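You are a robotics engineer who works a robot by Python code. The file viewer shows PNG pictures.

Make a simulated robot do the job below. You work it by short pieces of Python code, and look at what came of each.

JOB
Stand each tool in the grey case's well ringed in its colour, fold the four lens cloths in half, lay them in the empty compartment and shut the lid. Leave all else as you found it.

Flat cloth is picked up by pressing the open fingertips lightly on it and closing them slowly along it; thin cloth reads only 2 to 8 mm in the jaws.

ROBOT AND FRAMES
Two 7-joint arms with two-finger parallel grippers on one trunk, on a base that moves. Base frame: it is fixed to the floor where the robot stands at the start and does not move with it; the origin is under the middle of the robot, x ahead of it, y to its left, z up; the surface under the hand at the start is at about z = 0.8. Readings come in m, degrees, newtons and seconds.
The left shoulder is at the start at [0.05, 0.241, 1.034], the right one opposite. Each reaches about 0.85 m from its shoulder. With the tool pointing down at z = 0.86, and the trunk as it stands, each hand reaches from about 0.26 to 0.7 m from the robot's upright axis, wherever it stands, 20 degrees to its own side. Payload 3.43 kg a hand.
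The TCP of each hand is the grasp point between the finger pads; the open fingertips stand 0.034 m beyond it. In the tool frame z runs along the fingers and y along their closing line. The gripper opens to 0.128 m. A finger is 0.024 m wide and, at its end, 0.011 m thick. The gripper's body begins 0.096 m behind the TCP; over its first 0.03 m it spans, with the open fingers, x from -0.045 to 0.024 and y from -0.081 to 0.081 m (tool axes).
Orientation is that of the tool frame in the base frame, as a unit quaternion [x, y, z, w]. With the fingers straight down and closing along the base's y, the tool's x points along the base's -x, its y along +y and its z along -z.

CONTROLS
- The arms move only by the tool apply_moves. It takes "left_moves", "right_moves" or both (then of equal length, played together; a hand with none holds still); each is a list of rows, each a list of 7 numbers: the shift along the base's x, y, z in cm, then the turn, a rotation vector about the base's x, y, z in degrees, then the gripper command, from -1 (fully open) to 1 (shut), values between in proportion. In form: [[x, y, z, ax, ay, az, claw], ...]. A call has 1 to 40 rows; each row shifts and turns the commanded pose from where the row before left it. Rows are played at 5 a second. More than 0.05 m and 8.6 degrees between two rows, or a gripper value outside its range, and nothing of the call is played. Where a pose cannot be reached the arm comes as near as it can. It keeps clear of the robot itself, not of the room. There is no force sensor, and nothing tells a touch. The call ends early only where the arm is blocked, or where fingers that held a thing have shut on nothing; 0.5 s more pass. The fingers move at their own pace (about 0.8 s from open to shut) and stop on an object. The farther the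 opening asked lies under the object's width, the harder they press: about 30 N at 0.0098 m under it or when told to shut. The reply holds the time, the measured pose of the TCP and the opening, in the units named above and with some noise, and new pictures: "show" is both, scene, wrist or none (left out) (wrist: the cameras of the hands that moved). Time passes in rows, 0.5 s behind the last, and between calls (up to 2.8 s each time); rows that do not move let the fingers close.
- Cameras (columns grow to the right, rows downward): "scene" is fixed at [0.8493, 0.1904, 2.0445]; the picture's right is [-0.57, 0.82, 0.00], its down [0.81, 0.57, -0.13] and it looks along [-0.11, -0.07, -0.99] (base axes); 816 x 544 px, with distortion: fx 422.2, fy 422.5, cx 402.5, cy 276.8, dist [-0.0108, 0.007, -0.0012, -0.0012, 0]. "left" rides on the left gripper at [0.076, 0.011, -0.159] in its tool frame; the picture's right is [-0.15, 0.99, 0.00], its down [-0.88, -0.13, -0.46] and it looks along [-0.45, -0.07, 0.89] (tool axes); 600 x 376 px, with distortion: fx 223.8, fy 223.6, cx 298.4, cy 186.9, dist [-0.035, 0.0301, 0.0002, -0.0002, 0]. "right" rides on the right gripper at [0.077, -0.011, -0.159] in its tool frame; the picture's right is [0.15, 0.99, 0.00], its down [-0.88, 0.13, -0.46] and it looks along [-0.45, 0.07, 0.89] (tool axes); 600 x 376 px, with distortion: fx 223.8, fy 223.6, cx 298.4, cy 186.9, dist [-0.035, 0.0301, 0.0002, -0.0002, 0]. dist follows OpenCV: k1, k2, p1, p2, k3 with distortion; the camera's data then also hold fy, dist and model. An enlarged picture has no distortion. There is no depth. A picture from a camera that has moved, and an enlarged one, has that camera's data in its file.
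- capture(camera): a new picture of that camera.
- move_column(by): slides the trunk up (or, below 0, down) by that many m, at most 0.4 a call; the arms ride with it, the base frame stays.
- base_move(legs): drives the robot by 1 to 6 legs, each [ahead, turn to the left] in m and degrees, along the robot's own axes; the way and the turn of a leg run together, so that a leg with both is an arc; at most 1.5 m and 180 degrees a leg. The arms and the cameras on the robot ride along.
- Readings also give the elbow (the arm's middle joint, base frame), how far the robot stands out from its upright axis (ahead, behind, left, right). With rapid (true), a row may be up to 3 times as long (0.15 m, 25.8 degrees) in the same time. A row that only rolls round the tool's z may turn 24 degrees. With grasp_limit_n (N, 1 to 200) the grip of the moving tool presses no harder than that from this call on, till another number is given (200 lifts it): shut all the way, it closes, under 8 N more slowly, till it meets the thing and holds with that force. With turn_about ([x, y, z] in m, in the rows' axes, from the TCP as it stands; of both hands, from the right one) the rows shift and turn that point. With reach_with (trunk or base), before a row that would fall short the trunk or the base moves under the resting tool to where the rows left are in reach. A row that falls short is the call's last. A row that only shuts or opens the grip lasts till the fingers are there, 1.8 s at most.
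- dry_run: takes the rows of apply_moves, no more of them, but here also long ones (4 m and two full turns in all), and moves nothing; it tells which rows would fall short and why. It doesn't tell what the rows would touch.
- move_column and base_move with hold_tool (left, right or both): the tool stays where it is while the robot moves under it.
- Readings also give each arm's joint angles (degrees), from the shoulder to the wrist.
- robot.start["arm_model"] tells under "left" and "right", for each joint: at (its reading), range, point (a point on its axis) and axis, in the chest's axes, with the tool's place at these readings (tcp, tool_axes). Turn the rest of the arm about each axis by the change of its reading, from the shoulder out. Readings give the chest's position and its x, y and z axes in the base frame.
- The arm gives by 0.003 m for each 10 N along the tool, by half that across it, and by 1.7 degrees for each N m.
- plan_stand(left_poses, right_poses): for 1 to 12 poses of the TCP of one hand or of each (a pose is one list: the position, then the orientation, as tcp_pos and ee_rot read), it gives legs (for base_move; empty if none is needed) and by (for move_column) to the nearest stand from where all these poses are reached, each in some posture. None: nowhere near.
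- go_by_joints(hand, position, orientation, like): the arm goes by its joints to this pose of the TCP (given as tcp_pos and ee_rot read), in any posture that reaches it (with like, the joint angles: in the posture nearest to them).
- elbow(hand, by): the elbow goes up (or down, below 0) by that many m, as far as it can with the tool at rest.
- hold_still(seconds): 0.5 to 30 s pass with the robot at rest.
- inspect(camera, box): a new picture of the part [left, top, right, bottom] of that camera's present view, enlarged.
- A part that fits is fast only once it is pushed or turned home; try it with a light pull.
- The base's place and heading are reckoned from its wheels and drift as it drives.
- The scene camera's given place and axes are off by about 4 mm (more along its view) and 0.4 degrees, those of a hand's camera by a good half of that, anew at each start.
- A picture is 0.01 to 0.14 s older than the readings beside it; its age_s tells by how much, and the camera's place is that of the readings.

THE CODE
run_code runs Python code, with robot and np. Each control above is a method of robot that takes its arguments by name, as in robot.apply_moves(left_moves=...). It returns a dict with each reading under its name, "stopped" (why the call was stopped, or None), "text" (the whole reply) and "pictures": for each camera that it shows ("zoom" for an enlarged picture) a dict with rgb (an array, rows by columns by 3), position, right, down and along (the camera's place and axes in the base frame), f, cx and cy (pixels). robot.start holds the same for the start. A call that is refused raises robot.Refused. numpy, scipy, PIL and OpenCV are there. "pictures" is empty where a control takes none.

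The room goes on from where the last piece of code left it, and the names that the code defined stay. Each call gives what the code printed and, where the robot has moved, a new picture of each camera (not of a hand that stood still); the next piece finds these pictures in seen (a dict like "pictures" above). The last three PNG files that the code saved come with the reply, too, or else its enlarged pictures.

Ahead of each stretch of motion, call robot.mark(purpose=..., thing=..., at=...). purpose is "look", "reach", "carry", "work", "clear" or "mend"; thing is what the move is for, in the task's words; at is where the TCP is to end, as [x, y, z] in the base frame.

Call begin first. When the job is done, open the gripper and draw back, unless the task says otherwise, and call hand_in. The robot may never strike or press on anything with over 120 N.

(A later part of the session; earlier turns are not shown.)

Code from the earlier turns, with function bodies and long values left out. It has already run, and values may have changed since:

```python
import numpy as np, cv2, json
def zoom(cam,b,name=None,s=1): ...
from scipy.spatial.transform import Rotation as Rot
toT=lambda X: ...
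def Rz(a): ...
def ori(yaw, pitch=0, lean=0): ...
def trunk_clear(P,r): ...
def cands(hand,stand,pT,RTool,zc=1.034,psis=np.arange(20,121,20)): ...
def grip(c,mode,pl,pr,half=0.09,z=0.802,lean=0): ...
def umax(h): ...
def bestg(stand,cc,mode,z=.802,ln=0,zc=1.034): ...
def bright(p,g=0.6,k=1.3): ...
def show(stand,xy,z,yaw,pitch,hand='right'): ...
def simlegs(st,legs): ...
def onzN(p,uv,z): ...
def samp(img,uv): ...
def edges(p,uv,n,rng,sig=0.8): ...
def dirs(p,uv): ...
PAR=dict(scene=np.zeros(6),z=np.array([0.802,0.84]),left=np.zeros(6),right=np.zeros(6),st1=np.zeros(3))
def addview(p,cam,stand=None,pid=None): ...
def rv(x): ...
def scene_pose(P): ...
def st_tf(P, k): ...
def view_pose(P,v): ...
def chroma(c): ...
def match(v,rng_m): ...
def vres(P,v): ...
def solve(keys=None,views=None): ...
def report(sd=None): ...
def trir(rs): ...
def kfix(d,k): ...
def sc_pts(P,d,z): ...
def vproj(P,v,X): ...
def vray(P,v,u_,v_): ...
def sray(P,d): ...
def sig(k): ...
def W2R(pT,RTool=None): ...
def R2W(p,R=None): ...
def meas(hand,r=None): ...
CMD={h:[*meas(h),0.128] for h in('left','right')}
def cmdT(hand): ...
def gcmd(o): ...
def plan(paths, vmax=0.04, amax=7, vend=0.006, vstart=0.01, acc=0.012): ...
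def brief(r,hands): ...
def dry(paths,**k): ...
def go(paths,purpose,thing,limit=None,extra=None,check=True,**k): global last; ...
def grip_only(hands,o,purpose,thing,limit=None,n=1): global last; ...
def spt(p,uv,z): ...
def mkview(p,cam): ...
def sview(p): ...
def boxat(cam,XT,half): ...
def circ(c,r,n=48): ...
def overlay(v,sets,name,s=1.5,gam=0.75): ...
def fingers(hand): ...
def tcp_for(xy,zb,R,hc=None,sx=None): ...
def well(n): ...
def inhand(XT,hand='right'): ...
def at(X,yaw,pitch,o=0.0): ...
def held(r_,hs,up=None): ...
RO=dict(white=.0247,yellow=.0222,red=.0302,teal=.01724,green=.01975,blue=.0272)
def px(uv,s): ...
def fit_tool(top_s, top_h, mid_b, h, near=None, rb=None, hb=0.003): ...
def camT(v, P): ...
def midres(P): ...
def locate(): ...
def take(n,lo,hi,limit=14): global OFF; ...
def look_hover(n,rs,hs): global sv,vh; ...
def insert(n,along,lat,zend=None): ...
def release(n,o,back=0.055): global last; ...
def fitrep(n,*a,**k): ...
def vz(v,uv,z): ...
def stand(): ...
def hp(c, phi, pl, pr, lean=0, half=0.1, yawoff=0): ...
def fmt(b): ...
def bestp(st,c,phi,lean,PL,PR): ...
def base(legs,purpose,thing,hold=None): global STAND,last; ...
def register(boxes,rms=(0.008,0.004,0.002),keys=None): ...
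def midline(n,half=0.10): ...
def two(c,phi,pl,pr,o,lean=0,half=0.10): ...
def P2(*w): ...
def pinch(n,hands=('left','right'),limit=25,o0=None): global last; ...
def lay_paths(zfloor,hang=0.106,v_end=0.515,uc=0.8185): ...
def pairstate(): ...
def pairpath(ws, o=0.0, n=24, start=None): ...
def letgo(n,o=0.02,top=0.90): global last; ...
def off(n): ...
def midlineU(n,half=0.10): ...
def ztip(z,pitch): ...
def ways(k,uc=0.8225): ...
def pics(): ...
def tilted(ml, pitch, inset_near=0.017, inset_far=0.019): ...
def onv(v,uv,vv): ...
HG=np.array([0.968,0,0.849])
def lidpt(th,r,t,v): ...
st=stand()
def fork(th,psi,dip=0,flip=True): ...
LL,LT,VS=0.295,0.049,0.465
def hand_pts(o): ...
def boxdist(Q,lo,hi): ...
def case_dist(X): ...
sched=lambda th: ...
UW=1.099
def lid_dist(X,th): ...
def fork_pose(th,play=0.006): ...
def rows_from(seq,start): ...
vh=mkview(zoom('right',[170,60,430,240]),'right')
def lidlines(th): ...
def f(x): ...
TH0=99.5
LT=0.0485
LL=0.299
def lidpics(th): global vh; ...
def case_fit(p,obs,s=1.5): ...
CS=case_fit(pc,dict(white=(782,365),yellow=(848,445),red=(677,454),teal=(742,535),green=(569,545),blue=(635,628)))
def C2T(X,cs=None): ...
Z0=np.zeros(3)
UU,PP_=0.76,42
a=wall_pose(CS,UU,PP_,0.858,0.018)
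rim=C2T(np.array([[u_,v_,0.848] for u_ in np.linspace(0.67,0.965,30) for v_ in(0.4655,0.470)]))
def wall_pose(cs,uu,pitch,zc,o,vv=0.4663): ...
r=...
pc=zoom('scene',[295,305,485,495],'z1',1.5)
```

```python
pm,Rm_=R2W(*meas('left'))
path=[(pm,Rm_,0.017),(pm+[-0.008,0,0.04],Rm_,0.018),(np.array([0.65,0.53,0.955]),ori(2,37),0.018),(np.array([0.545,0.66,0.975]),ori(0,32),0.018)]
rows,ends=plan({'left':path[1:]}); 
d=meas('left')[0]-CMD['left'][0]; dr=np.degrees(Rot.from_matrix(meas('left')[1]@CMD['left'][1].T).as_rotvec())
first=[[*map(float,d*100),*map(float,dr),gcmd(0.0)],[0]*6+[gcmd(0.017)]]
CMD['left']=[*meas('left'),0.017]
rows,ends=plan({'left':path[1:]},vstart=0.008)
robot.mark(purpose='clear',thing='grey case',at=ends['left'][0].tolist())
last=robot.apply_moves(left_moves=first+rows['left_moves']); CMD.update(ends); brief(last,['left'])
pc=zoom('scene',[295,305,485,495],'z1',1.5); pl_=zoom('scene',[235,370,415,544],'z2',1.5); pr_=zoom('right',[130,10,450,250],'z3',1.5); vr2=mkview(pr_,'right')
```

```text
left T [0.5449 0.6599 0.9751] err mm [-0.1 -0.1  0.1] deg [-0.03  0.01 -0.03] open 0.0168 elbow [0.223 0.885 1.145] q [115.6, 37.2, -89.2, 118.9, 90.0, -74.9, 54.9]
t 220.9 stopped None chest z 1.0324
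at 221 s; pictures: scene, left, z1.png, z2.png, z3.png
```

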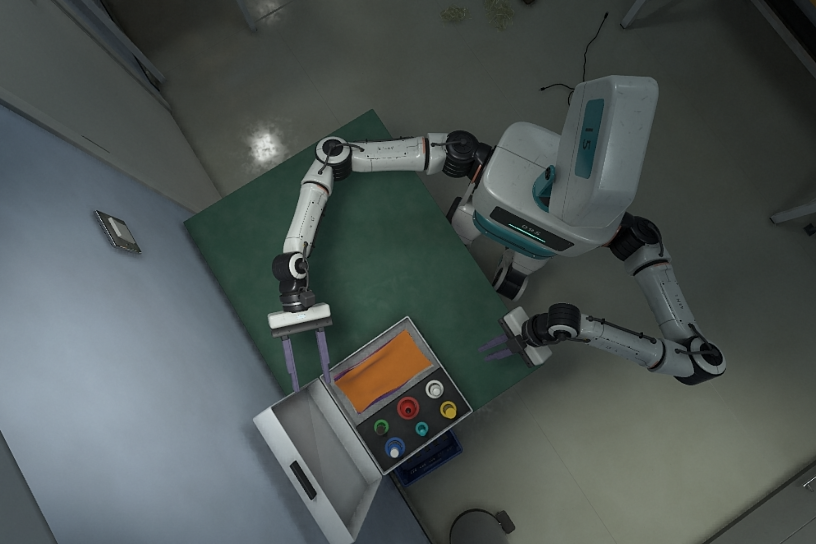

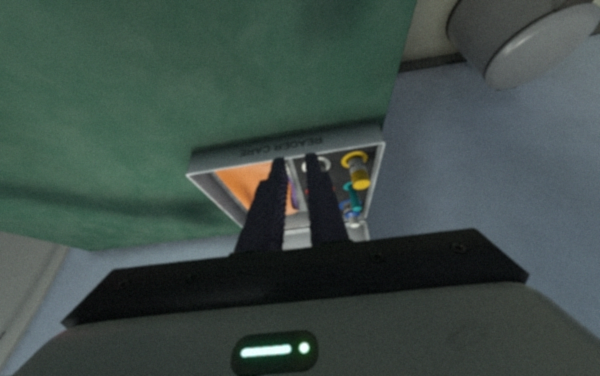

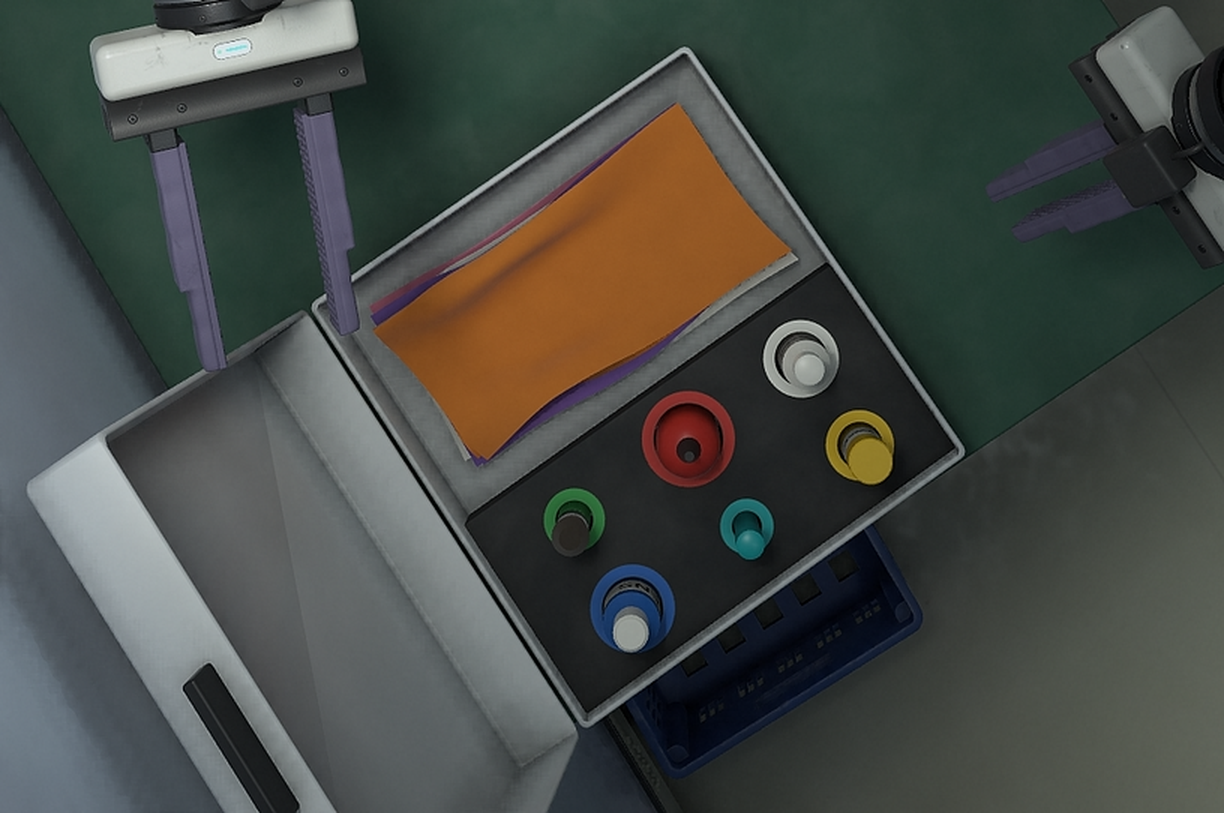

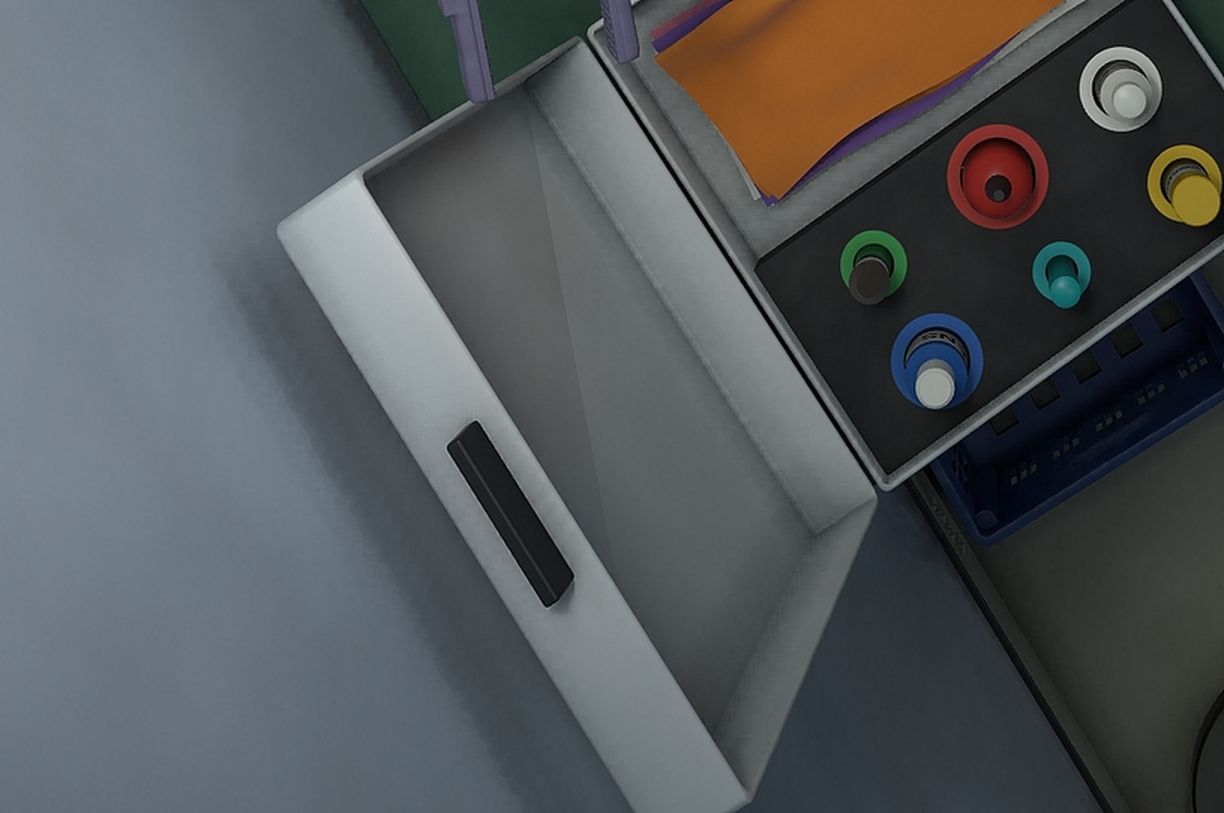

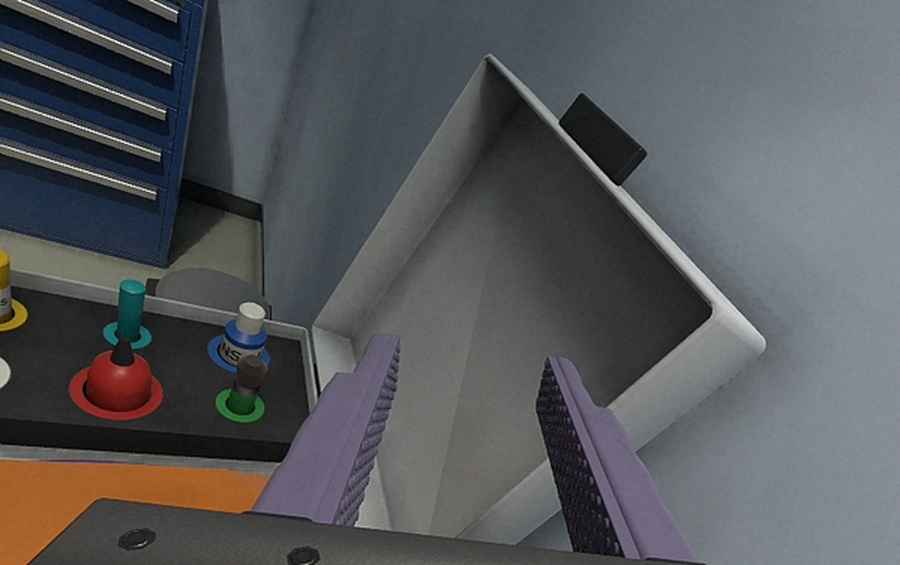

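```python
CS=case_fit(pc,dict(white=(801,358),yellow=(860,445),red=(689,438),teal=(747,525),green=(575,519),blue=(633,607)))
L2=sview(pl_)
for n,uv,uvs,t_ in [('rim top right',(716,297),(360,171),0),('outer top right',(767,345),(276,229),LT)]:
    X,e=trir([vray(PAR,vr2,*px(uv,1.5)),vray(PAR,L2,*px(uvs,1.5))]); print(n,toT(X),e,C2T(lidpt(99.5,LL,t_,VS)))
def T2C(X): C0=np.array([0.8177,0.625,0]); return (np.array(X)-C0-[CS[0],CS[1],0])@Rz(CS[2])+C0
def toTp(w): return (C2T(w[0]),Rz(CS[2])@w[1],w[2])
def fork_pose(th,play=0.006):
    psi=np.interp(th,[3,30,60,101],[74,72,66,61]); dip=np.interp(th,[3,30,60,85,101],[13,16,16,12,8]); r=np.interp(th,[50,101],[0.255,0.215]); ov=np.interp(th,[80,101],[0.019,0.015])
    R=fork(th,psi,dip); p=lidpt(th,r,LT/2,0.46); o=0.06
    G=np.array([lidpt(th,rr,t,v) for rr in np.linspace(r-0.05,LL,60) for t,vs in((0,[VS,VS+0.005]),(LT,np.linspace(VS,VS+0.07,36))) for v in vs])
    for it in range(8):
        tips=[p+R@[0,s*o/2,0.034] for s in(-1,1)]; p[1]+=VS+ov-min(t[1] for t in tips)
        Q=(G-p)@R; m=(np.abs(Q[:,0])<0.0125)&(Q[:,2]<0.0345); lo,hi=Q[m,1].min(),Q[m,1].max(); o=hi-lo+play; p=p+R[:,1]*(lo+hi)/2
    return toTp((p,R,o))
def hand_dense(o):
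    P=[]
    for s in(-1,1):
        for z in np.linspace(-0.096,0.034,66):
            tk=0.011 if z>0.006 else 0.024
            for x in np.linspace(-.012,.012,5):
                for y in np.linspace(0,tk,5): P.append((x,s*(o/2+y),z))
    return np.concatenate([np.array(P),hand_pts(o)])
def sweep(rows,th,start=None):
    p,R,o=[np.copy(x) for x in (start or CMD['right'])]; out=[]
    for rw in rows:
        for k in range(3):
            p=p+np.array(rw[:3])/300; R=Rot.from_rotvec(np.array(rw[3:6])/3,degrees=True).as_matrix()@R; a,b=R2W(p,R); X=a+hand_dense((1-rw[6])*0.064)@b.T
            out.append((lid_dist(T2C(X),th),UW-X[:,0].max()))
    return np.array(out)
pF,RF,oF=fork_pose(TH0,0.010); OW=oF+0.016
pW=pF-RF[:,1]*0.008   # extra width goes to the inner side
preF=pW-RF[:,2]*0.058
p0,R0,o0=cmdT('right')
pathR=[(p0+[0.0,-0.055,-0.008],R0,OW),(preF,RF,OW)]
rows,ends=plan({'right':pathR},vmax=0.025); s1=sweep(rows['right_moves'],TH0); print(s1.min(0),robot.dry_run(**rows)['text'])
ext=rows_from([(preF+(pW-preF)*f_,RF,OW) for f_ in np.linspace(0.1,1,10)],W2R(preF,RF)); s2=sweep(ext,TH0,ends['right']); print(s2.min(0),pW,OW,preF)
```

```text
case shift [0.0002 0.0102 1.6871] res mm 0.3316018076672256
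rim top right [1.0212 0.4834 1.1477] [0.0031, 0.0031] [1.0222 0.4811 1.1439]
outer top right [1.0705 0.4836 1.1367] [0.0015, 0.0015] [1.07   0.4825 1.1359]
[0.0274 0.0432] every row is in reach
[0.005 0.017] [1.0237 0.4846 1.0593] 0.07145511095604759 [0.9975 0.4335 1.0677]
at 221 s; pictures: scene
```

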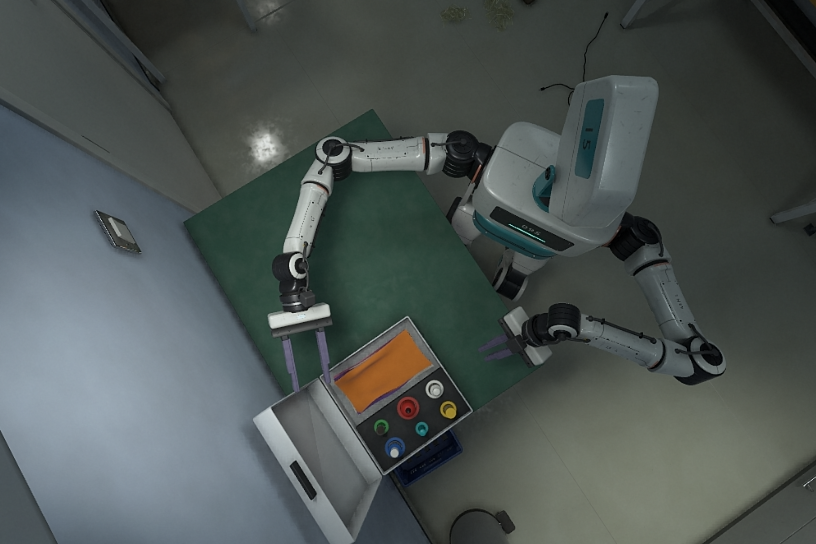

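```python
pW=pF-RF[:,1]*0.0055; preF=pW-RF[:,2]*0.05
pathR=[(p0+[0.005,-0.04,-0.008],R0,OW),(preF,RF,OW)]
rows,ends=plan({'right':pathR},vmax=0.025); s1=sweep(rows['right_moves'],TH0); print(s1.min(0)); assert s1.min()>0.01
r=go({'right':pathR},'mend','lid',vmax=0.025)
def lidpics(th,extra=[]):
    global vh
    vh=mkview(zoom('right',[170,60,430,240]),'right'); overlay(vh,[(C2T(lidlines(th)),(255,0,255))]+extra,'z1')
    overlay(sview(zoom('scene',[240,290,490,544])),[(C2T(lidlines(th)),(255,0,255))],'z2',1.2)
lidpics(TH0)
E=[]
```

```text
[0.0212 0.0374]
8 rows
right T [1.0036 0.4394 1.0664] err mm [0.3 0.  0.1] deg [-0.14  0.09  0.01] open 0.0711 elbow [0.641 0.087 1.041] q [91.4, 56.0, -77.8, 59.5, -39.7, 35.8, -49.3]
t 223.0 stopped None chest z 1.0324
at 223 s; pictures: scene, right, z1.png, z2.png
```

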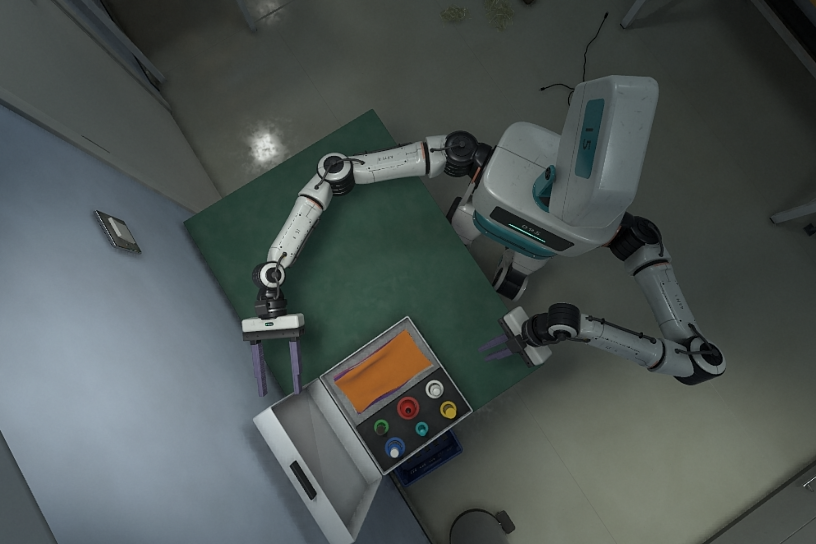

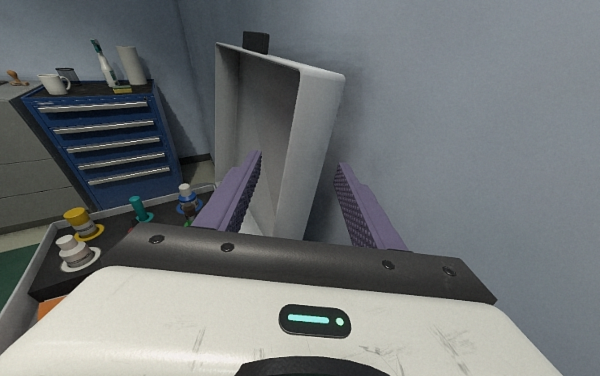

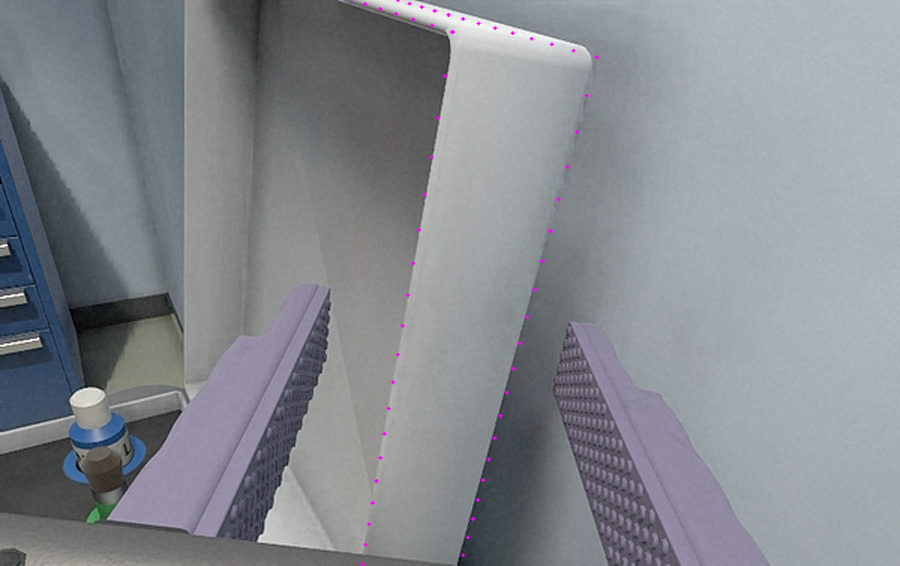

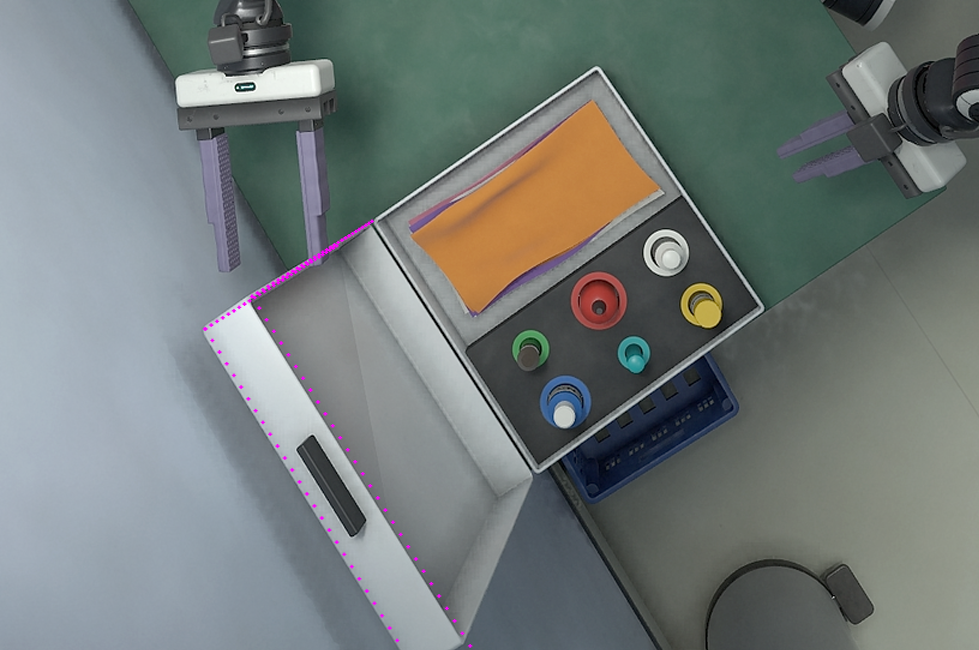

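```python
print('HG',HG,'LL',LL,'LT',LT,'VS',VS,'TH0',TH0,'CS',CS,'OW',OW)
print('preF',preF,'pF',pF,'pW',pW); print(RF)
print(cmdT('right'), cmdT('left'))
```

```text
HG [0.968 0.    0.849] LL 0.299 LT 0.0485 VS 0.465 TH0 99.5 CS [0.0002 0.0102 1.6871] OW 0.07145511095604759
preF [1.0033 0.4394 1.0663] pF [1.0307 0.4808 1.0584] pW [1.0259 0.4834 1.059 ]
[[ 0.1623  0.8776  0.4511]
 [ 0.0795 -0.4674  0.8805]
 [ 0.9835 -0.107  -0.1457]]
(array([1.0033, 0.4394, 1.0663]), array([[ 0.1623,  0.8776,  0.4511],
       [ 0.0795, -0.4674,  0.8805],
       [ 0.9835, -0.107 , -0.1457]]), np.float64(0.07145511095604759)) (array([0.545, 0.66 , 0.975]), array([[-0.848 , -0.    ,  0.5299],
       [ 0.    ,  1.    , -0.    ],
       [-0.5299,  0.    , -0.848 ]]), 0.018)
at 223 s; pictures: none, as the robot has not moved
```

```python
lidpics(TH0)
rows,ends=plan({'right':[(pW,RF,OW)]},vmax=0.015,vend=0.005)
sw=sweep(rows['right_moves'],TH0); print(len(rows['right_moves']),sw.min(0)); print(robot.dry_run(**rows)['text'][:300])
for th in [99.5,92,84,76,65,50,35,20,10,5]:
    p,R,o=fork_pose(th); X=p+hand_dense(o)@R.T
    print(th,p,round(o,4),'lid',round(lid_dist(T2C(X),th),4),'case',round(case_dist(T2C(X)),4),'wall',round(UW-X[:,0].max(),4),'zmin',round(X[:,2].min(),3))
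```

```text
4 [0.0075 0.0148]
every row is in reach
99.5 [1.0302 0.4798 1.0585] 0.0515 lid 0.003 case 0.1949 wall 0.0193 zmin 1.019
92 [1.0032 0.4799 1.07  ] 0.0534 lid 0.003 case 0.1979 wall 0.0468 zmin 1.038
84 [0.9718 0.4793 1.0783] 0.055 lid 0.0029 case 0.2003 wall 0.077 zmin 1.038
76 [0.9382 0.4773 1.0819] 0.0564 lid 0.003 case 0.2004 wall 0.1096 zmin 1.035
65 [0.8905 0.473  1.0787] 0.0571 lid 0.003 case 0.1932 wall 0.1572 zmin 1.025
50 [0.8269 0.4665 1.0591] 0.056 lid 0.003 case 0.1669 wall 0.2165 zmin 0.999
35 [0.7789 0.4632 1.0159] 0.0558 lid 0.003 case 0.1195 wall 0.2648 zmin 0.952
20 [0.7431 0.4644 0.9618] 0.0588 lid 0.003 case 0.0624 wall 0.3091 zmin 0.896
10 [0.7272 0.4651 0.9211] 0.0602 lid 0.003 case 0.0242 wall 0.3347 zmin 0.857
5 [0.7219 0.4654 0.8998] 0.0608 lid 0.003 case 0.0045 wall 0.3456 zmin 0.837
at 223 s; pictures: scene, z1.png, z2.png
```

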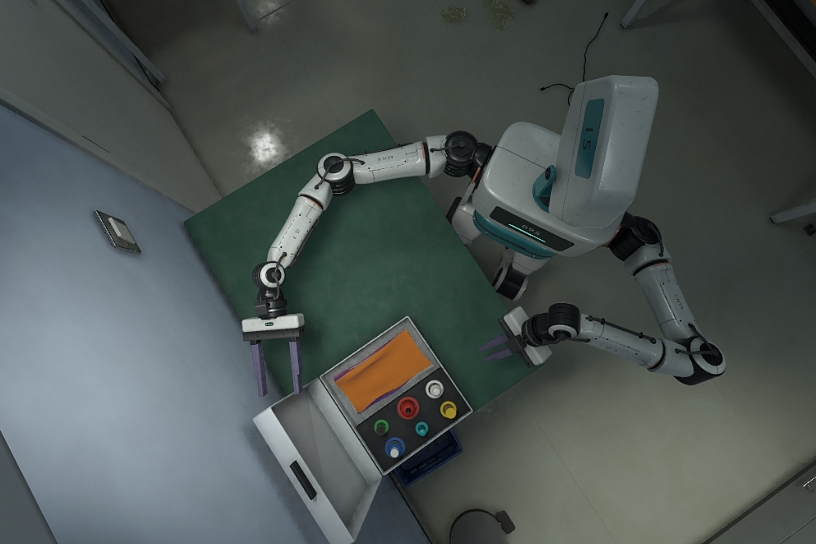

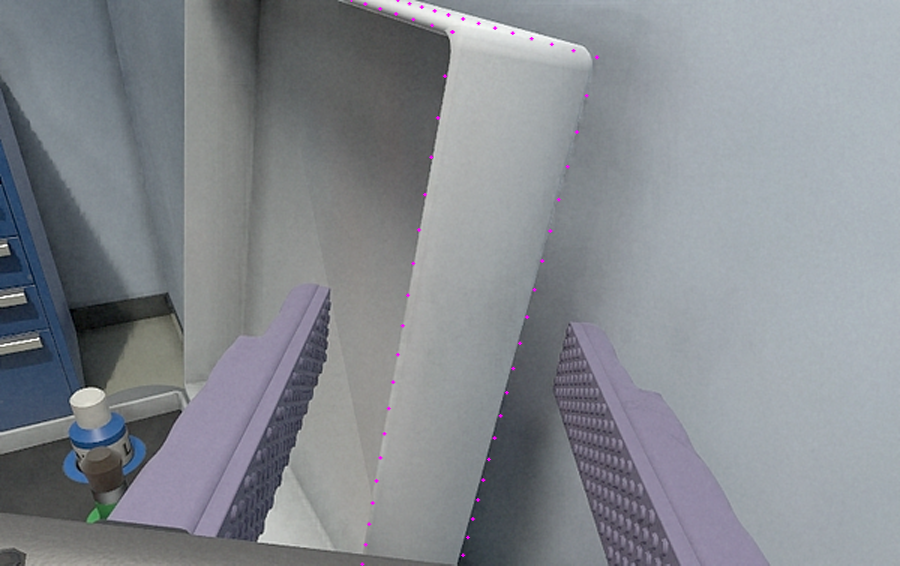

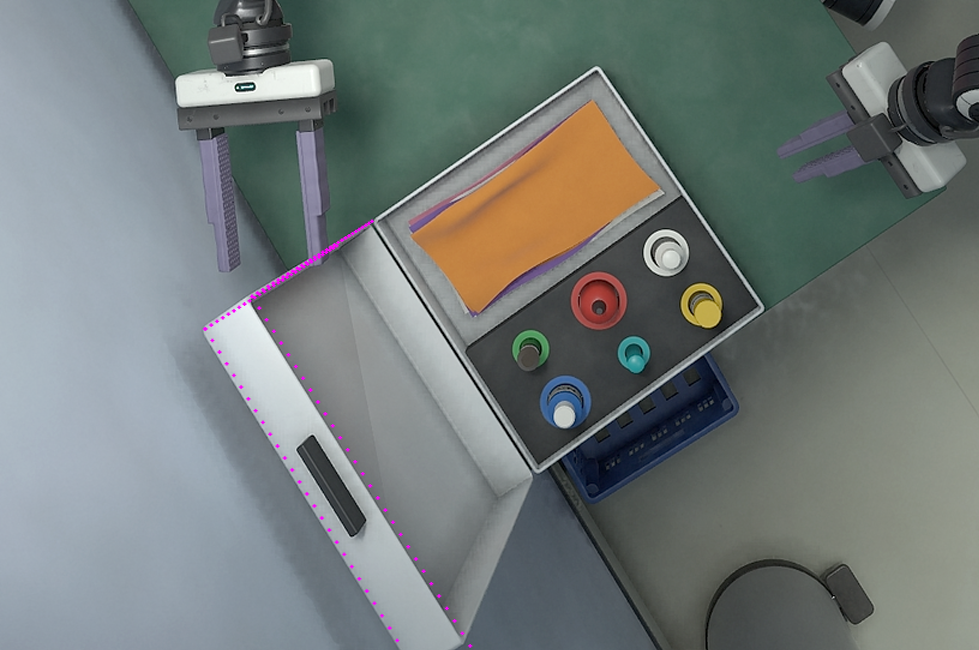

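```python
rows,ends=plan({'right':[(pW,RF,OW)]},vmax=0.015,vend=0.005)
sw=sweep(rows['right_moves'],TH0)
assert sw[:,0].min()>0.005 and sw[:,1].min()>0.01
go({'right':[(pW,RF,OW)]},'reach','lid',vmax=0.015,vend=0.005)
lidpics(TH0)
```

```text
4 rows
right T [1.0259 0.4839 1.0586] err mm [ 0.   0.5 -0.4] deg [-0.19  0.04  0.09] open 0.0711 elbow [0.657 0.139 1.045] q [92.2, 46.0, -79.5, 47.5, -36.4, 36.4, -54.1]
t 224.2 stopped None chest z 1.0324
at 224 s; pictures: scene, right, z1.png, z2.png
```

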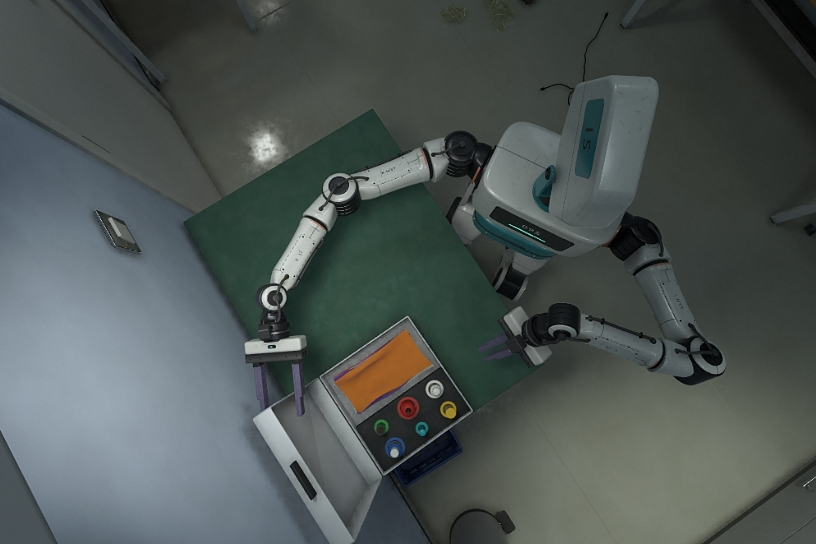

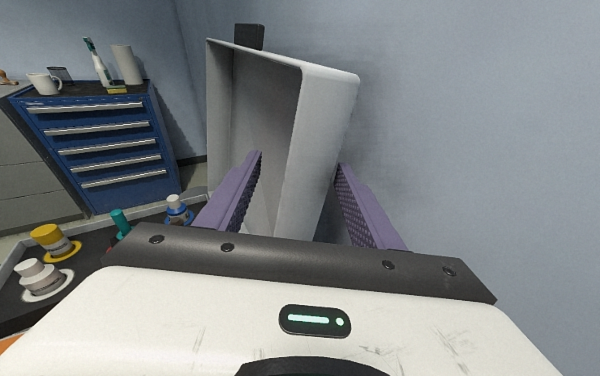

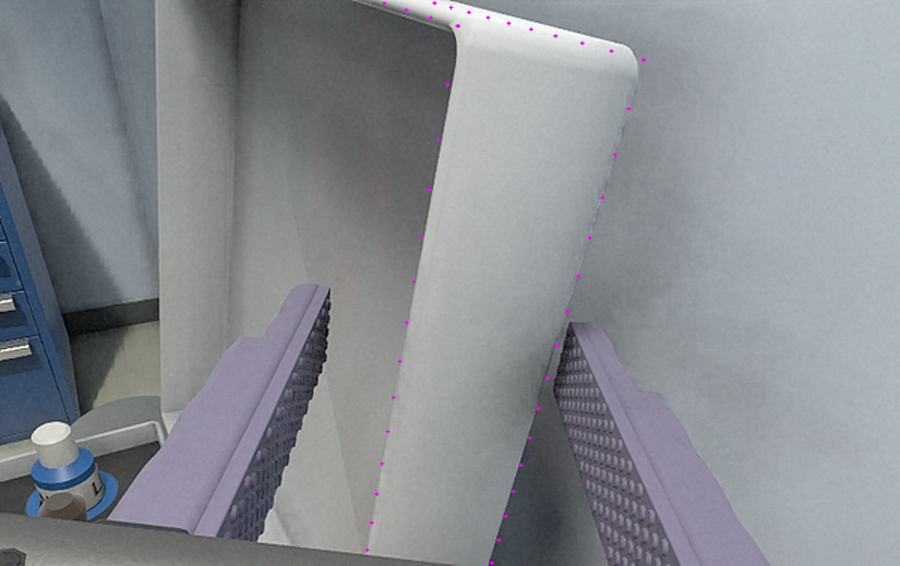

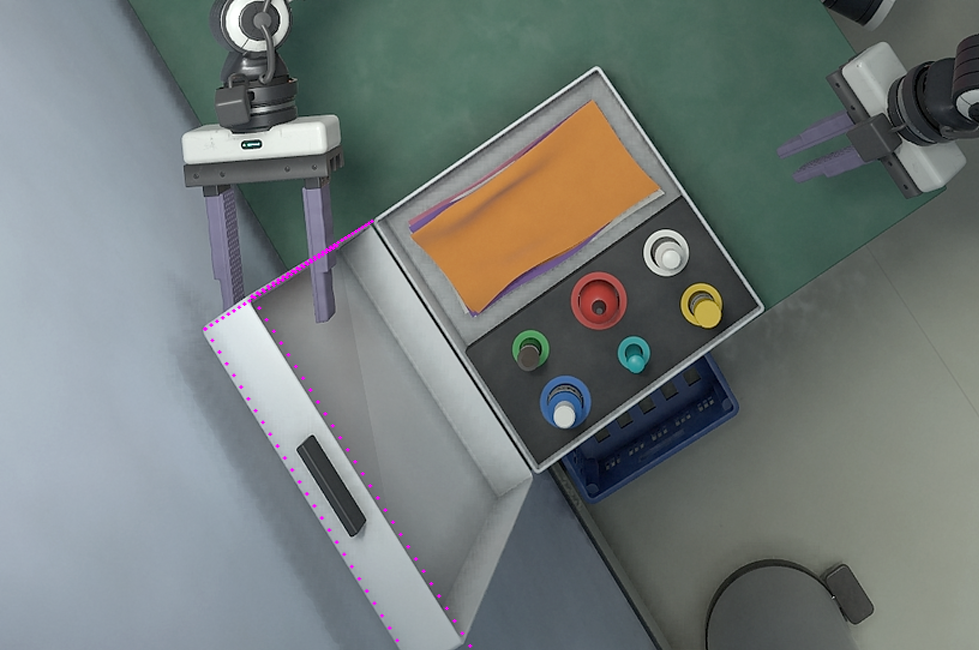

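```python
path=[fork_pose(th,0.007) for th in [98,94,91,88]]
rows,ends=plan({'right':path},vmax=0.012,vend=0.005,vstart=0.005)
print(len(rows['right_moves']),robot.dry_run(**rows)['text'][:200])
sw=sweep(rows['right_moves'],TH0); print(sw[:,1].min())
assert sw[:,1].min()>0.01
go({'right':path},'work','lid',vmax=0.012,vend=0.005,vstart=0.005)
lidpics(88.8)
```

```text
5 every row is in reach
0.02440317695285965
5 rows
right T [0.9881 0.4796 1.0744] err mm [ 0.3 -0.3 -0.3] deg [ 0.06 -0.17 -0.16] open 0.0555 elbow [0.646 0.103 1.057] q [96.2, 52.8, -83.0, 61.3, -44.6, 34.3, -55.7]
t 225.9 stopped None chest z 1.0324
at 226 s; pictures: scene, right, z1.png, z2.png
```

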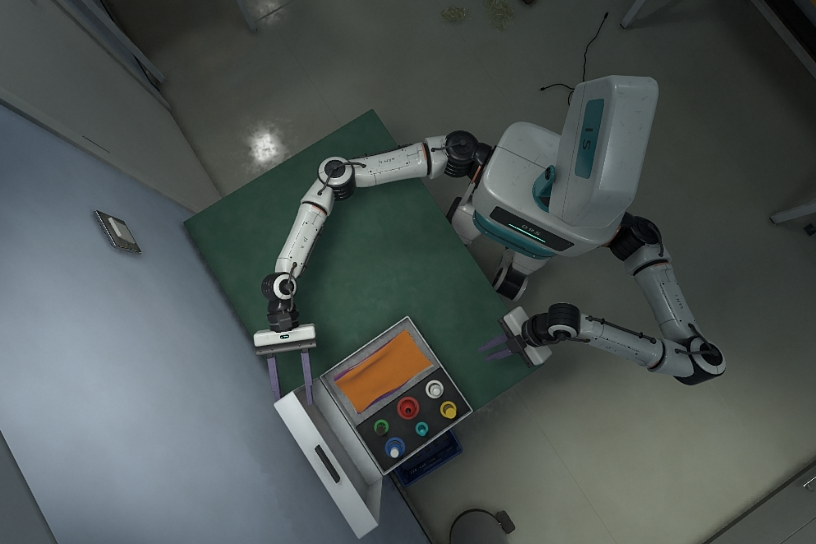

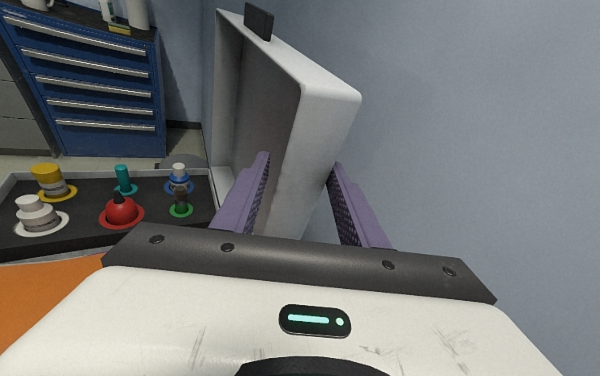

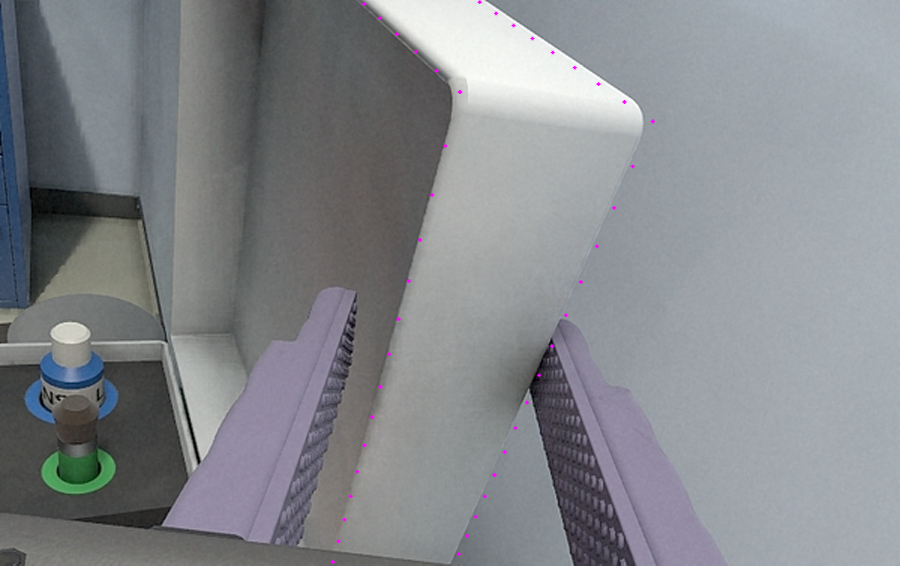

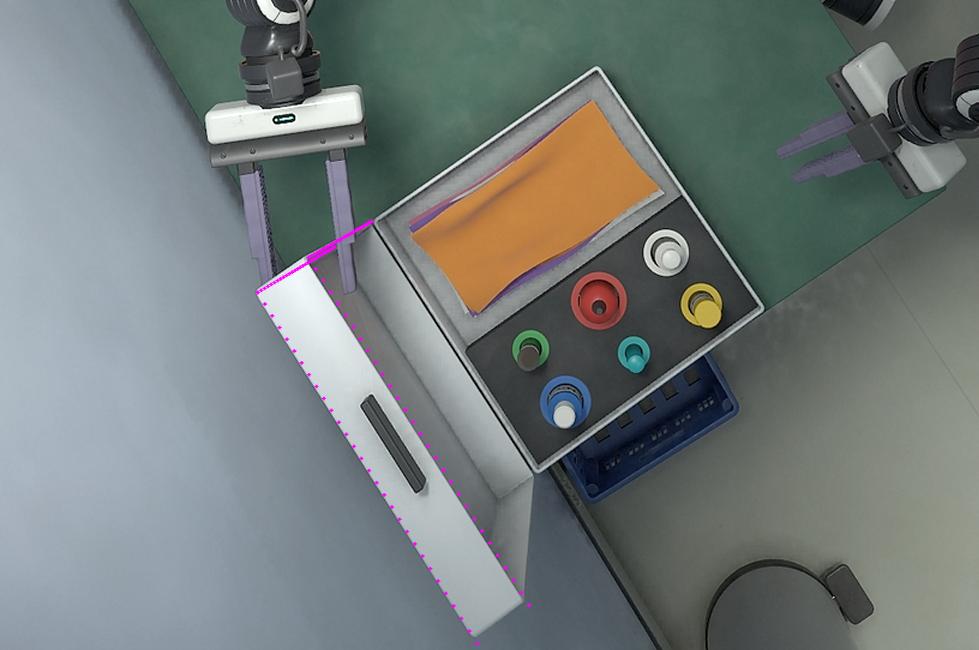

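```python
path=[fork_pose(th,0.007) for th in np.linspace(82,25,11)]
rows,ends=plan({'right':path},vmax=0.02,vend=0.006,vstart=0.008)
t=robot.dry_run(**rows)['text']; print(len(rows['right_moves']),t[:400])
assert 'every row is in reach' in t
go({'right':path},'work','lid',vmax=0.02,vend=0.006,vstart=0.008)
lidpics(24.3)
```

```text
15 every row is in reach
15 rows
right T [0.7535 0.4643 0.9799] err mm [-0.   0.1 -1. ] deg [-0.22 -0.23 -0.12] open 0.0588 elbow [ 0.563 -0.026  1.034] q [91.3, 81.7, -89.3, 119.9, -72.2, 17.9, -83.7]
t 229.3 stopped None chest z 1.0324
at 229 s; pictures: scene, right, z1.png, z2.png
```

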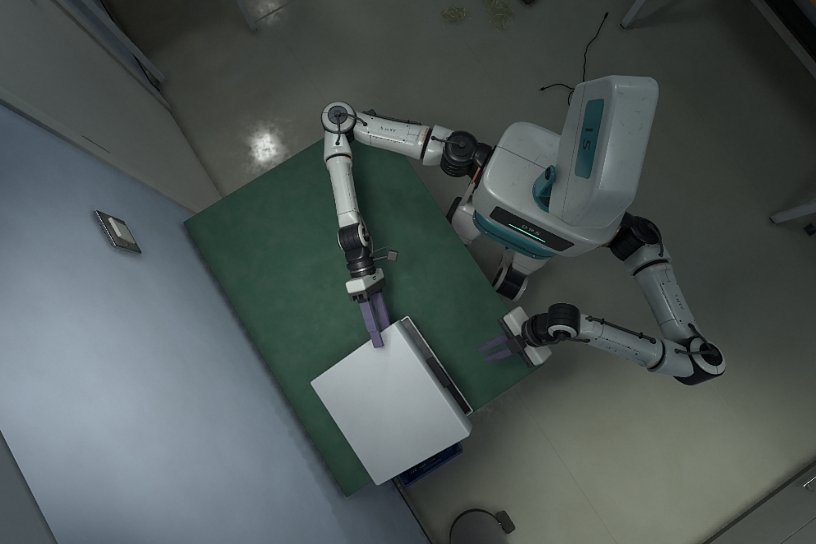

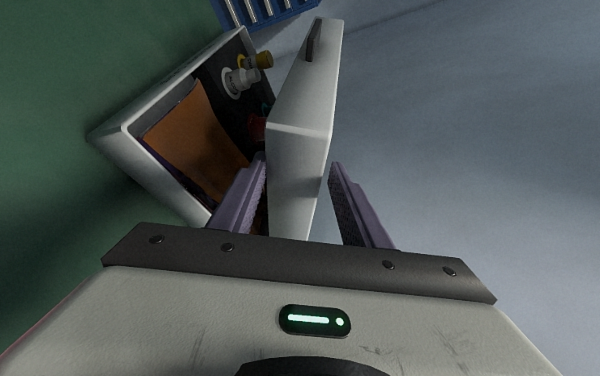

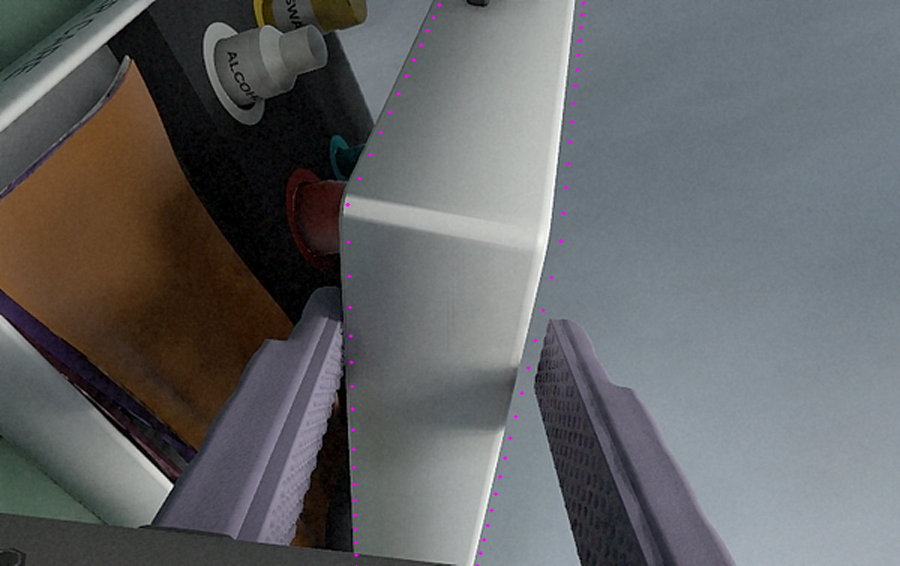

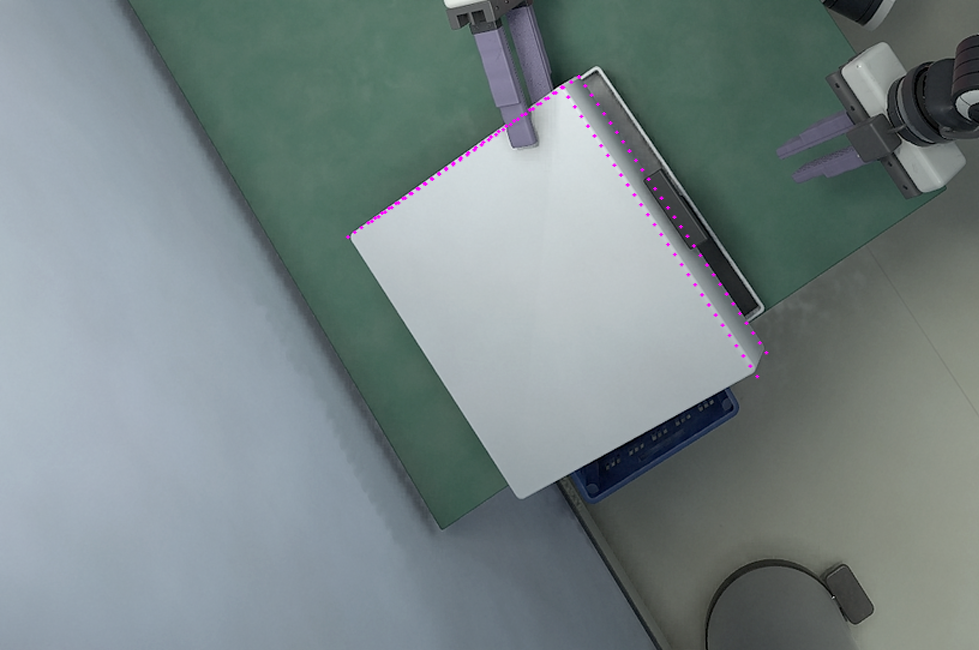

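```python
for th in [6,5,4.6,4.3,4]:
    p,R,o=fork_pose(th,0.007); X=p+hand_dense(o)@R.T; Xc=T2C(X); ins=Xc[:,1]>VS-0.001
    print(th,p,round(o,4),'case',round(case_dist(Xc),4),'lowest inside',round(Xc[ins,2].min(),4),'zmin',round(X[:,2].min(),3))
pE,RE,oE=fork_pose(4.8,0.007)
vdir=Rz(CS[2])@[0,1,0]
dout=-RE[:,2].copy(); dout[2]=0; dout/=np.linalg.norm(dout); print(dout,RE)
for d in np.arange(0,0.05,0.005):
    X=pE+dout*d+hand_dense(oE)@RE.T; Xc=T2C(X); print(round(d,3),round(case_dist(Xc),4),round(Xc[:,1].max()-VS,4))
```

```text
6 [0.7228 0.4654 0.9041] 0.0617 case 0.0081 lowest inside 0.8545 zmin 0.841
5 [0.7219 0.4655 0.8998] 0.0618 case 0.0041 lowest inside 0.8503 zmin 0.837
4.6 [0.7216 0.4655 0.8981] 0.0619 case 0.0025 lowest inside 0.8487 zmin 0.836
4.3 [0.7213 0.4656 0.8968] 0.0619 case 0.0012 lowest inside 0.8474 zmin 0.835
4 [0.7211 0.4656 0.8955] 0.062 case -0.0 lowest inside 0.8462 zmin 0.834
[-0.2495 -0.9684  0.    ] [[-0.9604  0.1363  0.2429]
 [ 0.2668  0.1999  0.9428]
 [ 0.08    0.9703 -0.2284]]
0.0 0.0033 0.0368
0.005 0.0021 0.032
0.01 0.0015 0.0272
0.015 0.0019 0.0224
0.02 0.003 0.0176
0.025 0.005 0.0128
0.03 0.0091 0.008
0.035 0.0137 0.0032
0.04 0.0184 -0.0016
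0.045 0.0231 -0.0064
at 229 s; pictures: none, as the robot has not moved
```

```python
path=[fork_pose(th,0.007) for th in [21,17,13,9,5.2]]
rows,ends=plan({'right':path},vmax=0.018,vend=0.003,vstart=0.008)
t=robot.dry_run(**rows)['text']; print(len(rows['right_moves']),t[:400])
assert 'every row is in reach' in t
go({'right':path},'work','lid',vmax=0.018,vend=0.003,vstart=0.008)
pE,RE,oE=path[-1]
vh=mkview(zoom('right',[170,60,430,240]),'right'); overlay(vh,[(C2T(lidlines(4.3)),(255,0,255))],'z0')
e=np.linalg.norm(np.array(meas('right')[0])-pE) if False else 0
```

```text
6 every row is in reach
6 rows
right T [0.7224 0.4656 0.9001] err mm [ 0.3  0.1 -0.5] deg [ 0.01 -0.05 -0.22] open 0.062 elbow [ 0.556 -0.031  1.01 ] q [64.7, 82.5, -79.1, 123.6, -56.8, 4.5, -129.5]
t 231.0 stopped None chest z 1.0324
at 231 s; pictures: scene, right, z0.png
```

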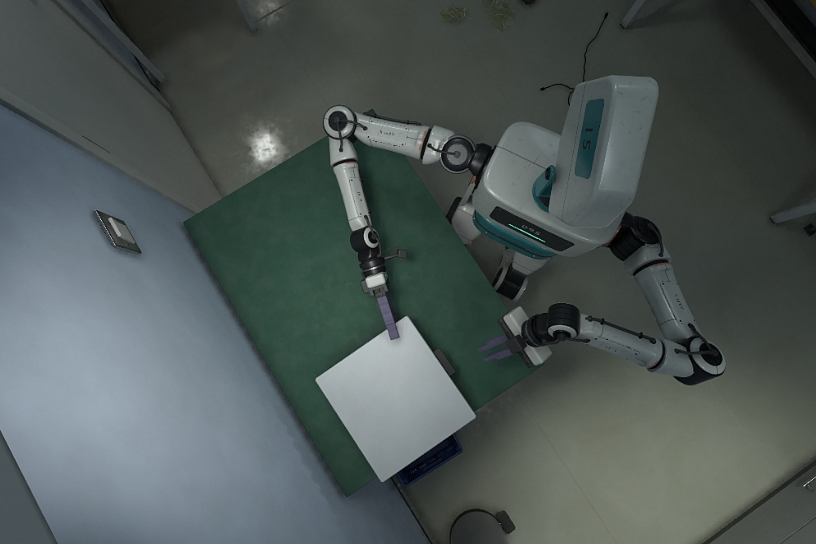

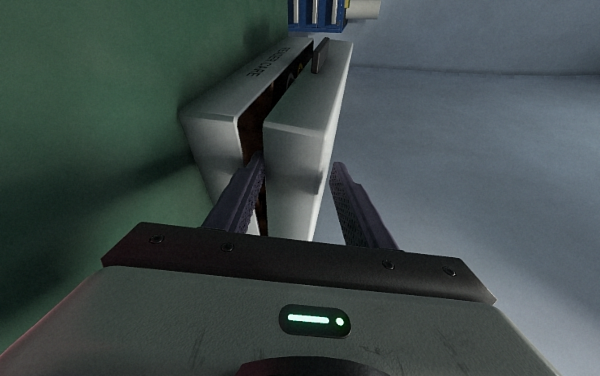

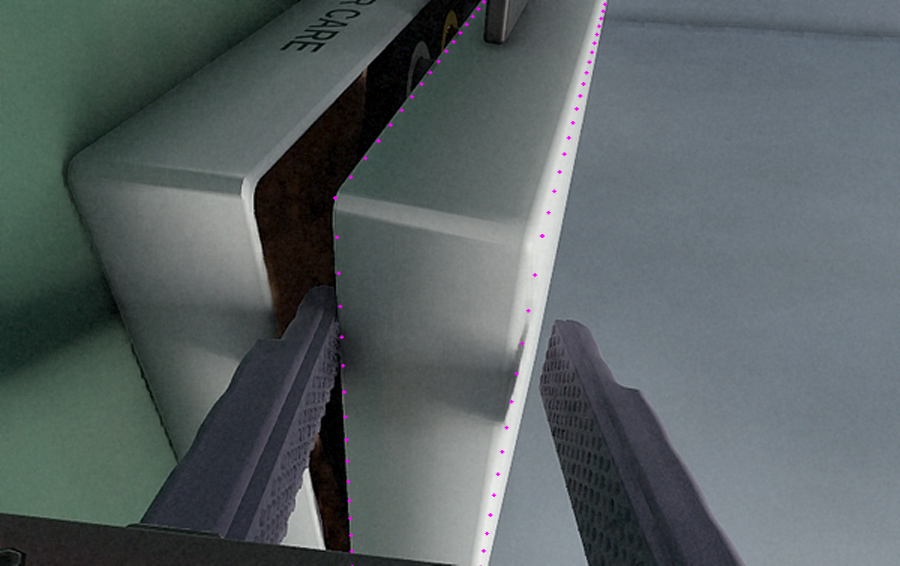

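```python
path=[(pE+dout*0.012+[0,0,0.0003],RE,oE),(pE+dout*0.028+[0,0,-0.001],RE,oE),(pE+dout*0.055+[0,0,0.0],RE,oE)]
for p,R,o in path: print(case_dist(T2C(p+hand_dense(o)@R.T)))
rows,ends=plan({'right':path},vmax=0.009,vend=0.006,vstart=0.005)
t=robot.dry_run(**rows)['text']; print(len(rows['right_moves']),t[:400])
assert 'every row is in reach' in t
go({'right':path},'work','lid',vmax=0.009,vend=0.006,vstart=0.005)
vh=mkview(zoom('right',[150,20,420,230]),'right'); overlay(vh,[],'z0')
overlay(sview(zoom('scene',[280,290,510,500])),[(C2T(lidlines(0)),(255,0,255))],'z1',1.2)
overlay(mkview(zoom('left',[120,0,480,226]),'left'),[],'z2')
```

```text
0.0034814529847537745
0.007749092279149106
0.03283451394616924
7 every row is in reach
7 rows
right T [0.708  0.4122 0.9001] err mm [-0.4 -0.1 -0.5] deg [ 0.01 -0.05 -0.22] open 0.0617 elbow [ 0.485 -0.061  0.937] q [-23.1, 71.1, 16.6, 127.2, -68.7, 23.2, -125.9]
t 234.4 stopped None chest z 1.0316
at 234 s; pictures: scene, right, z0.png, z1.png, z2.png
```

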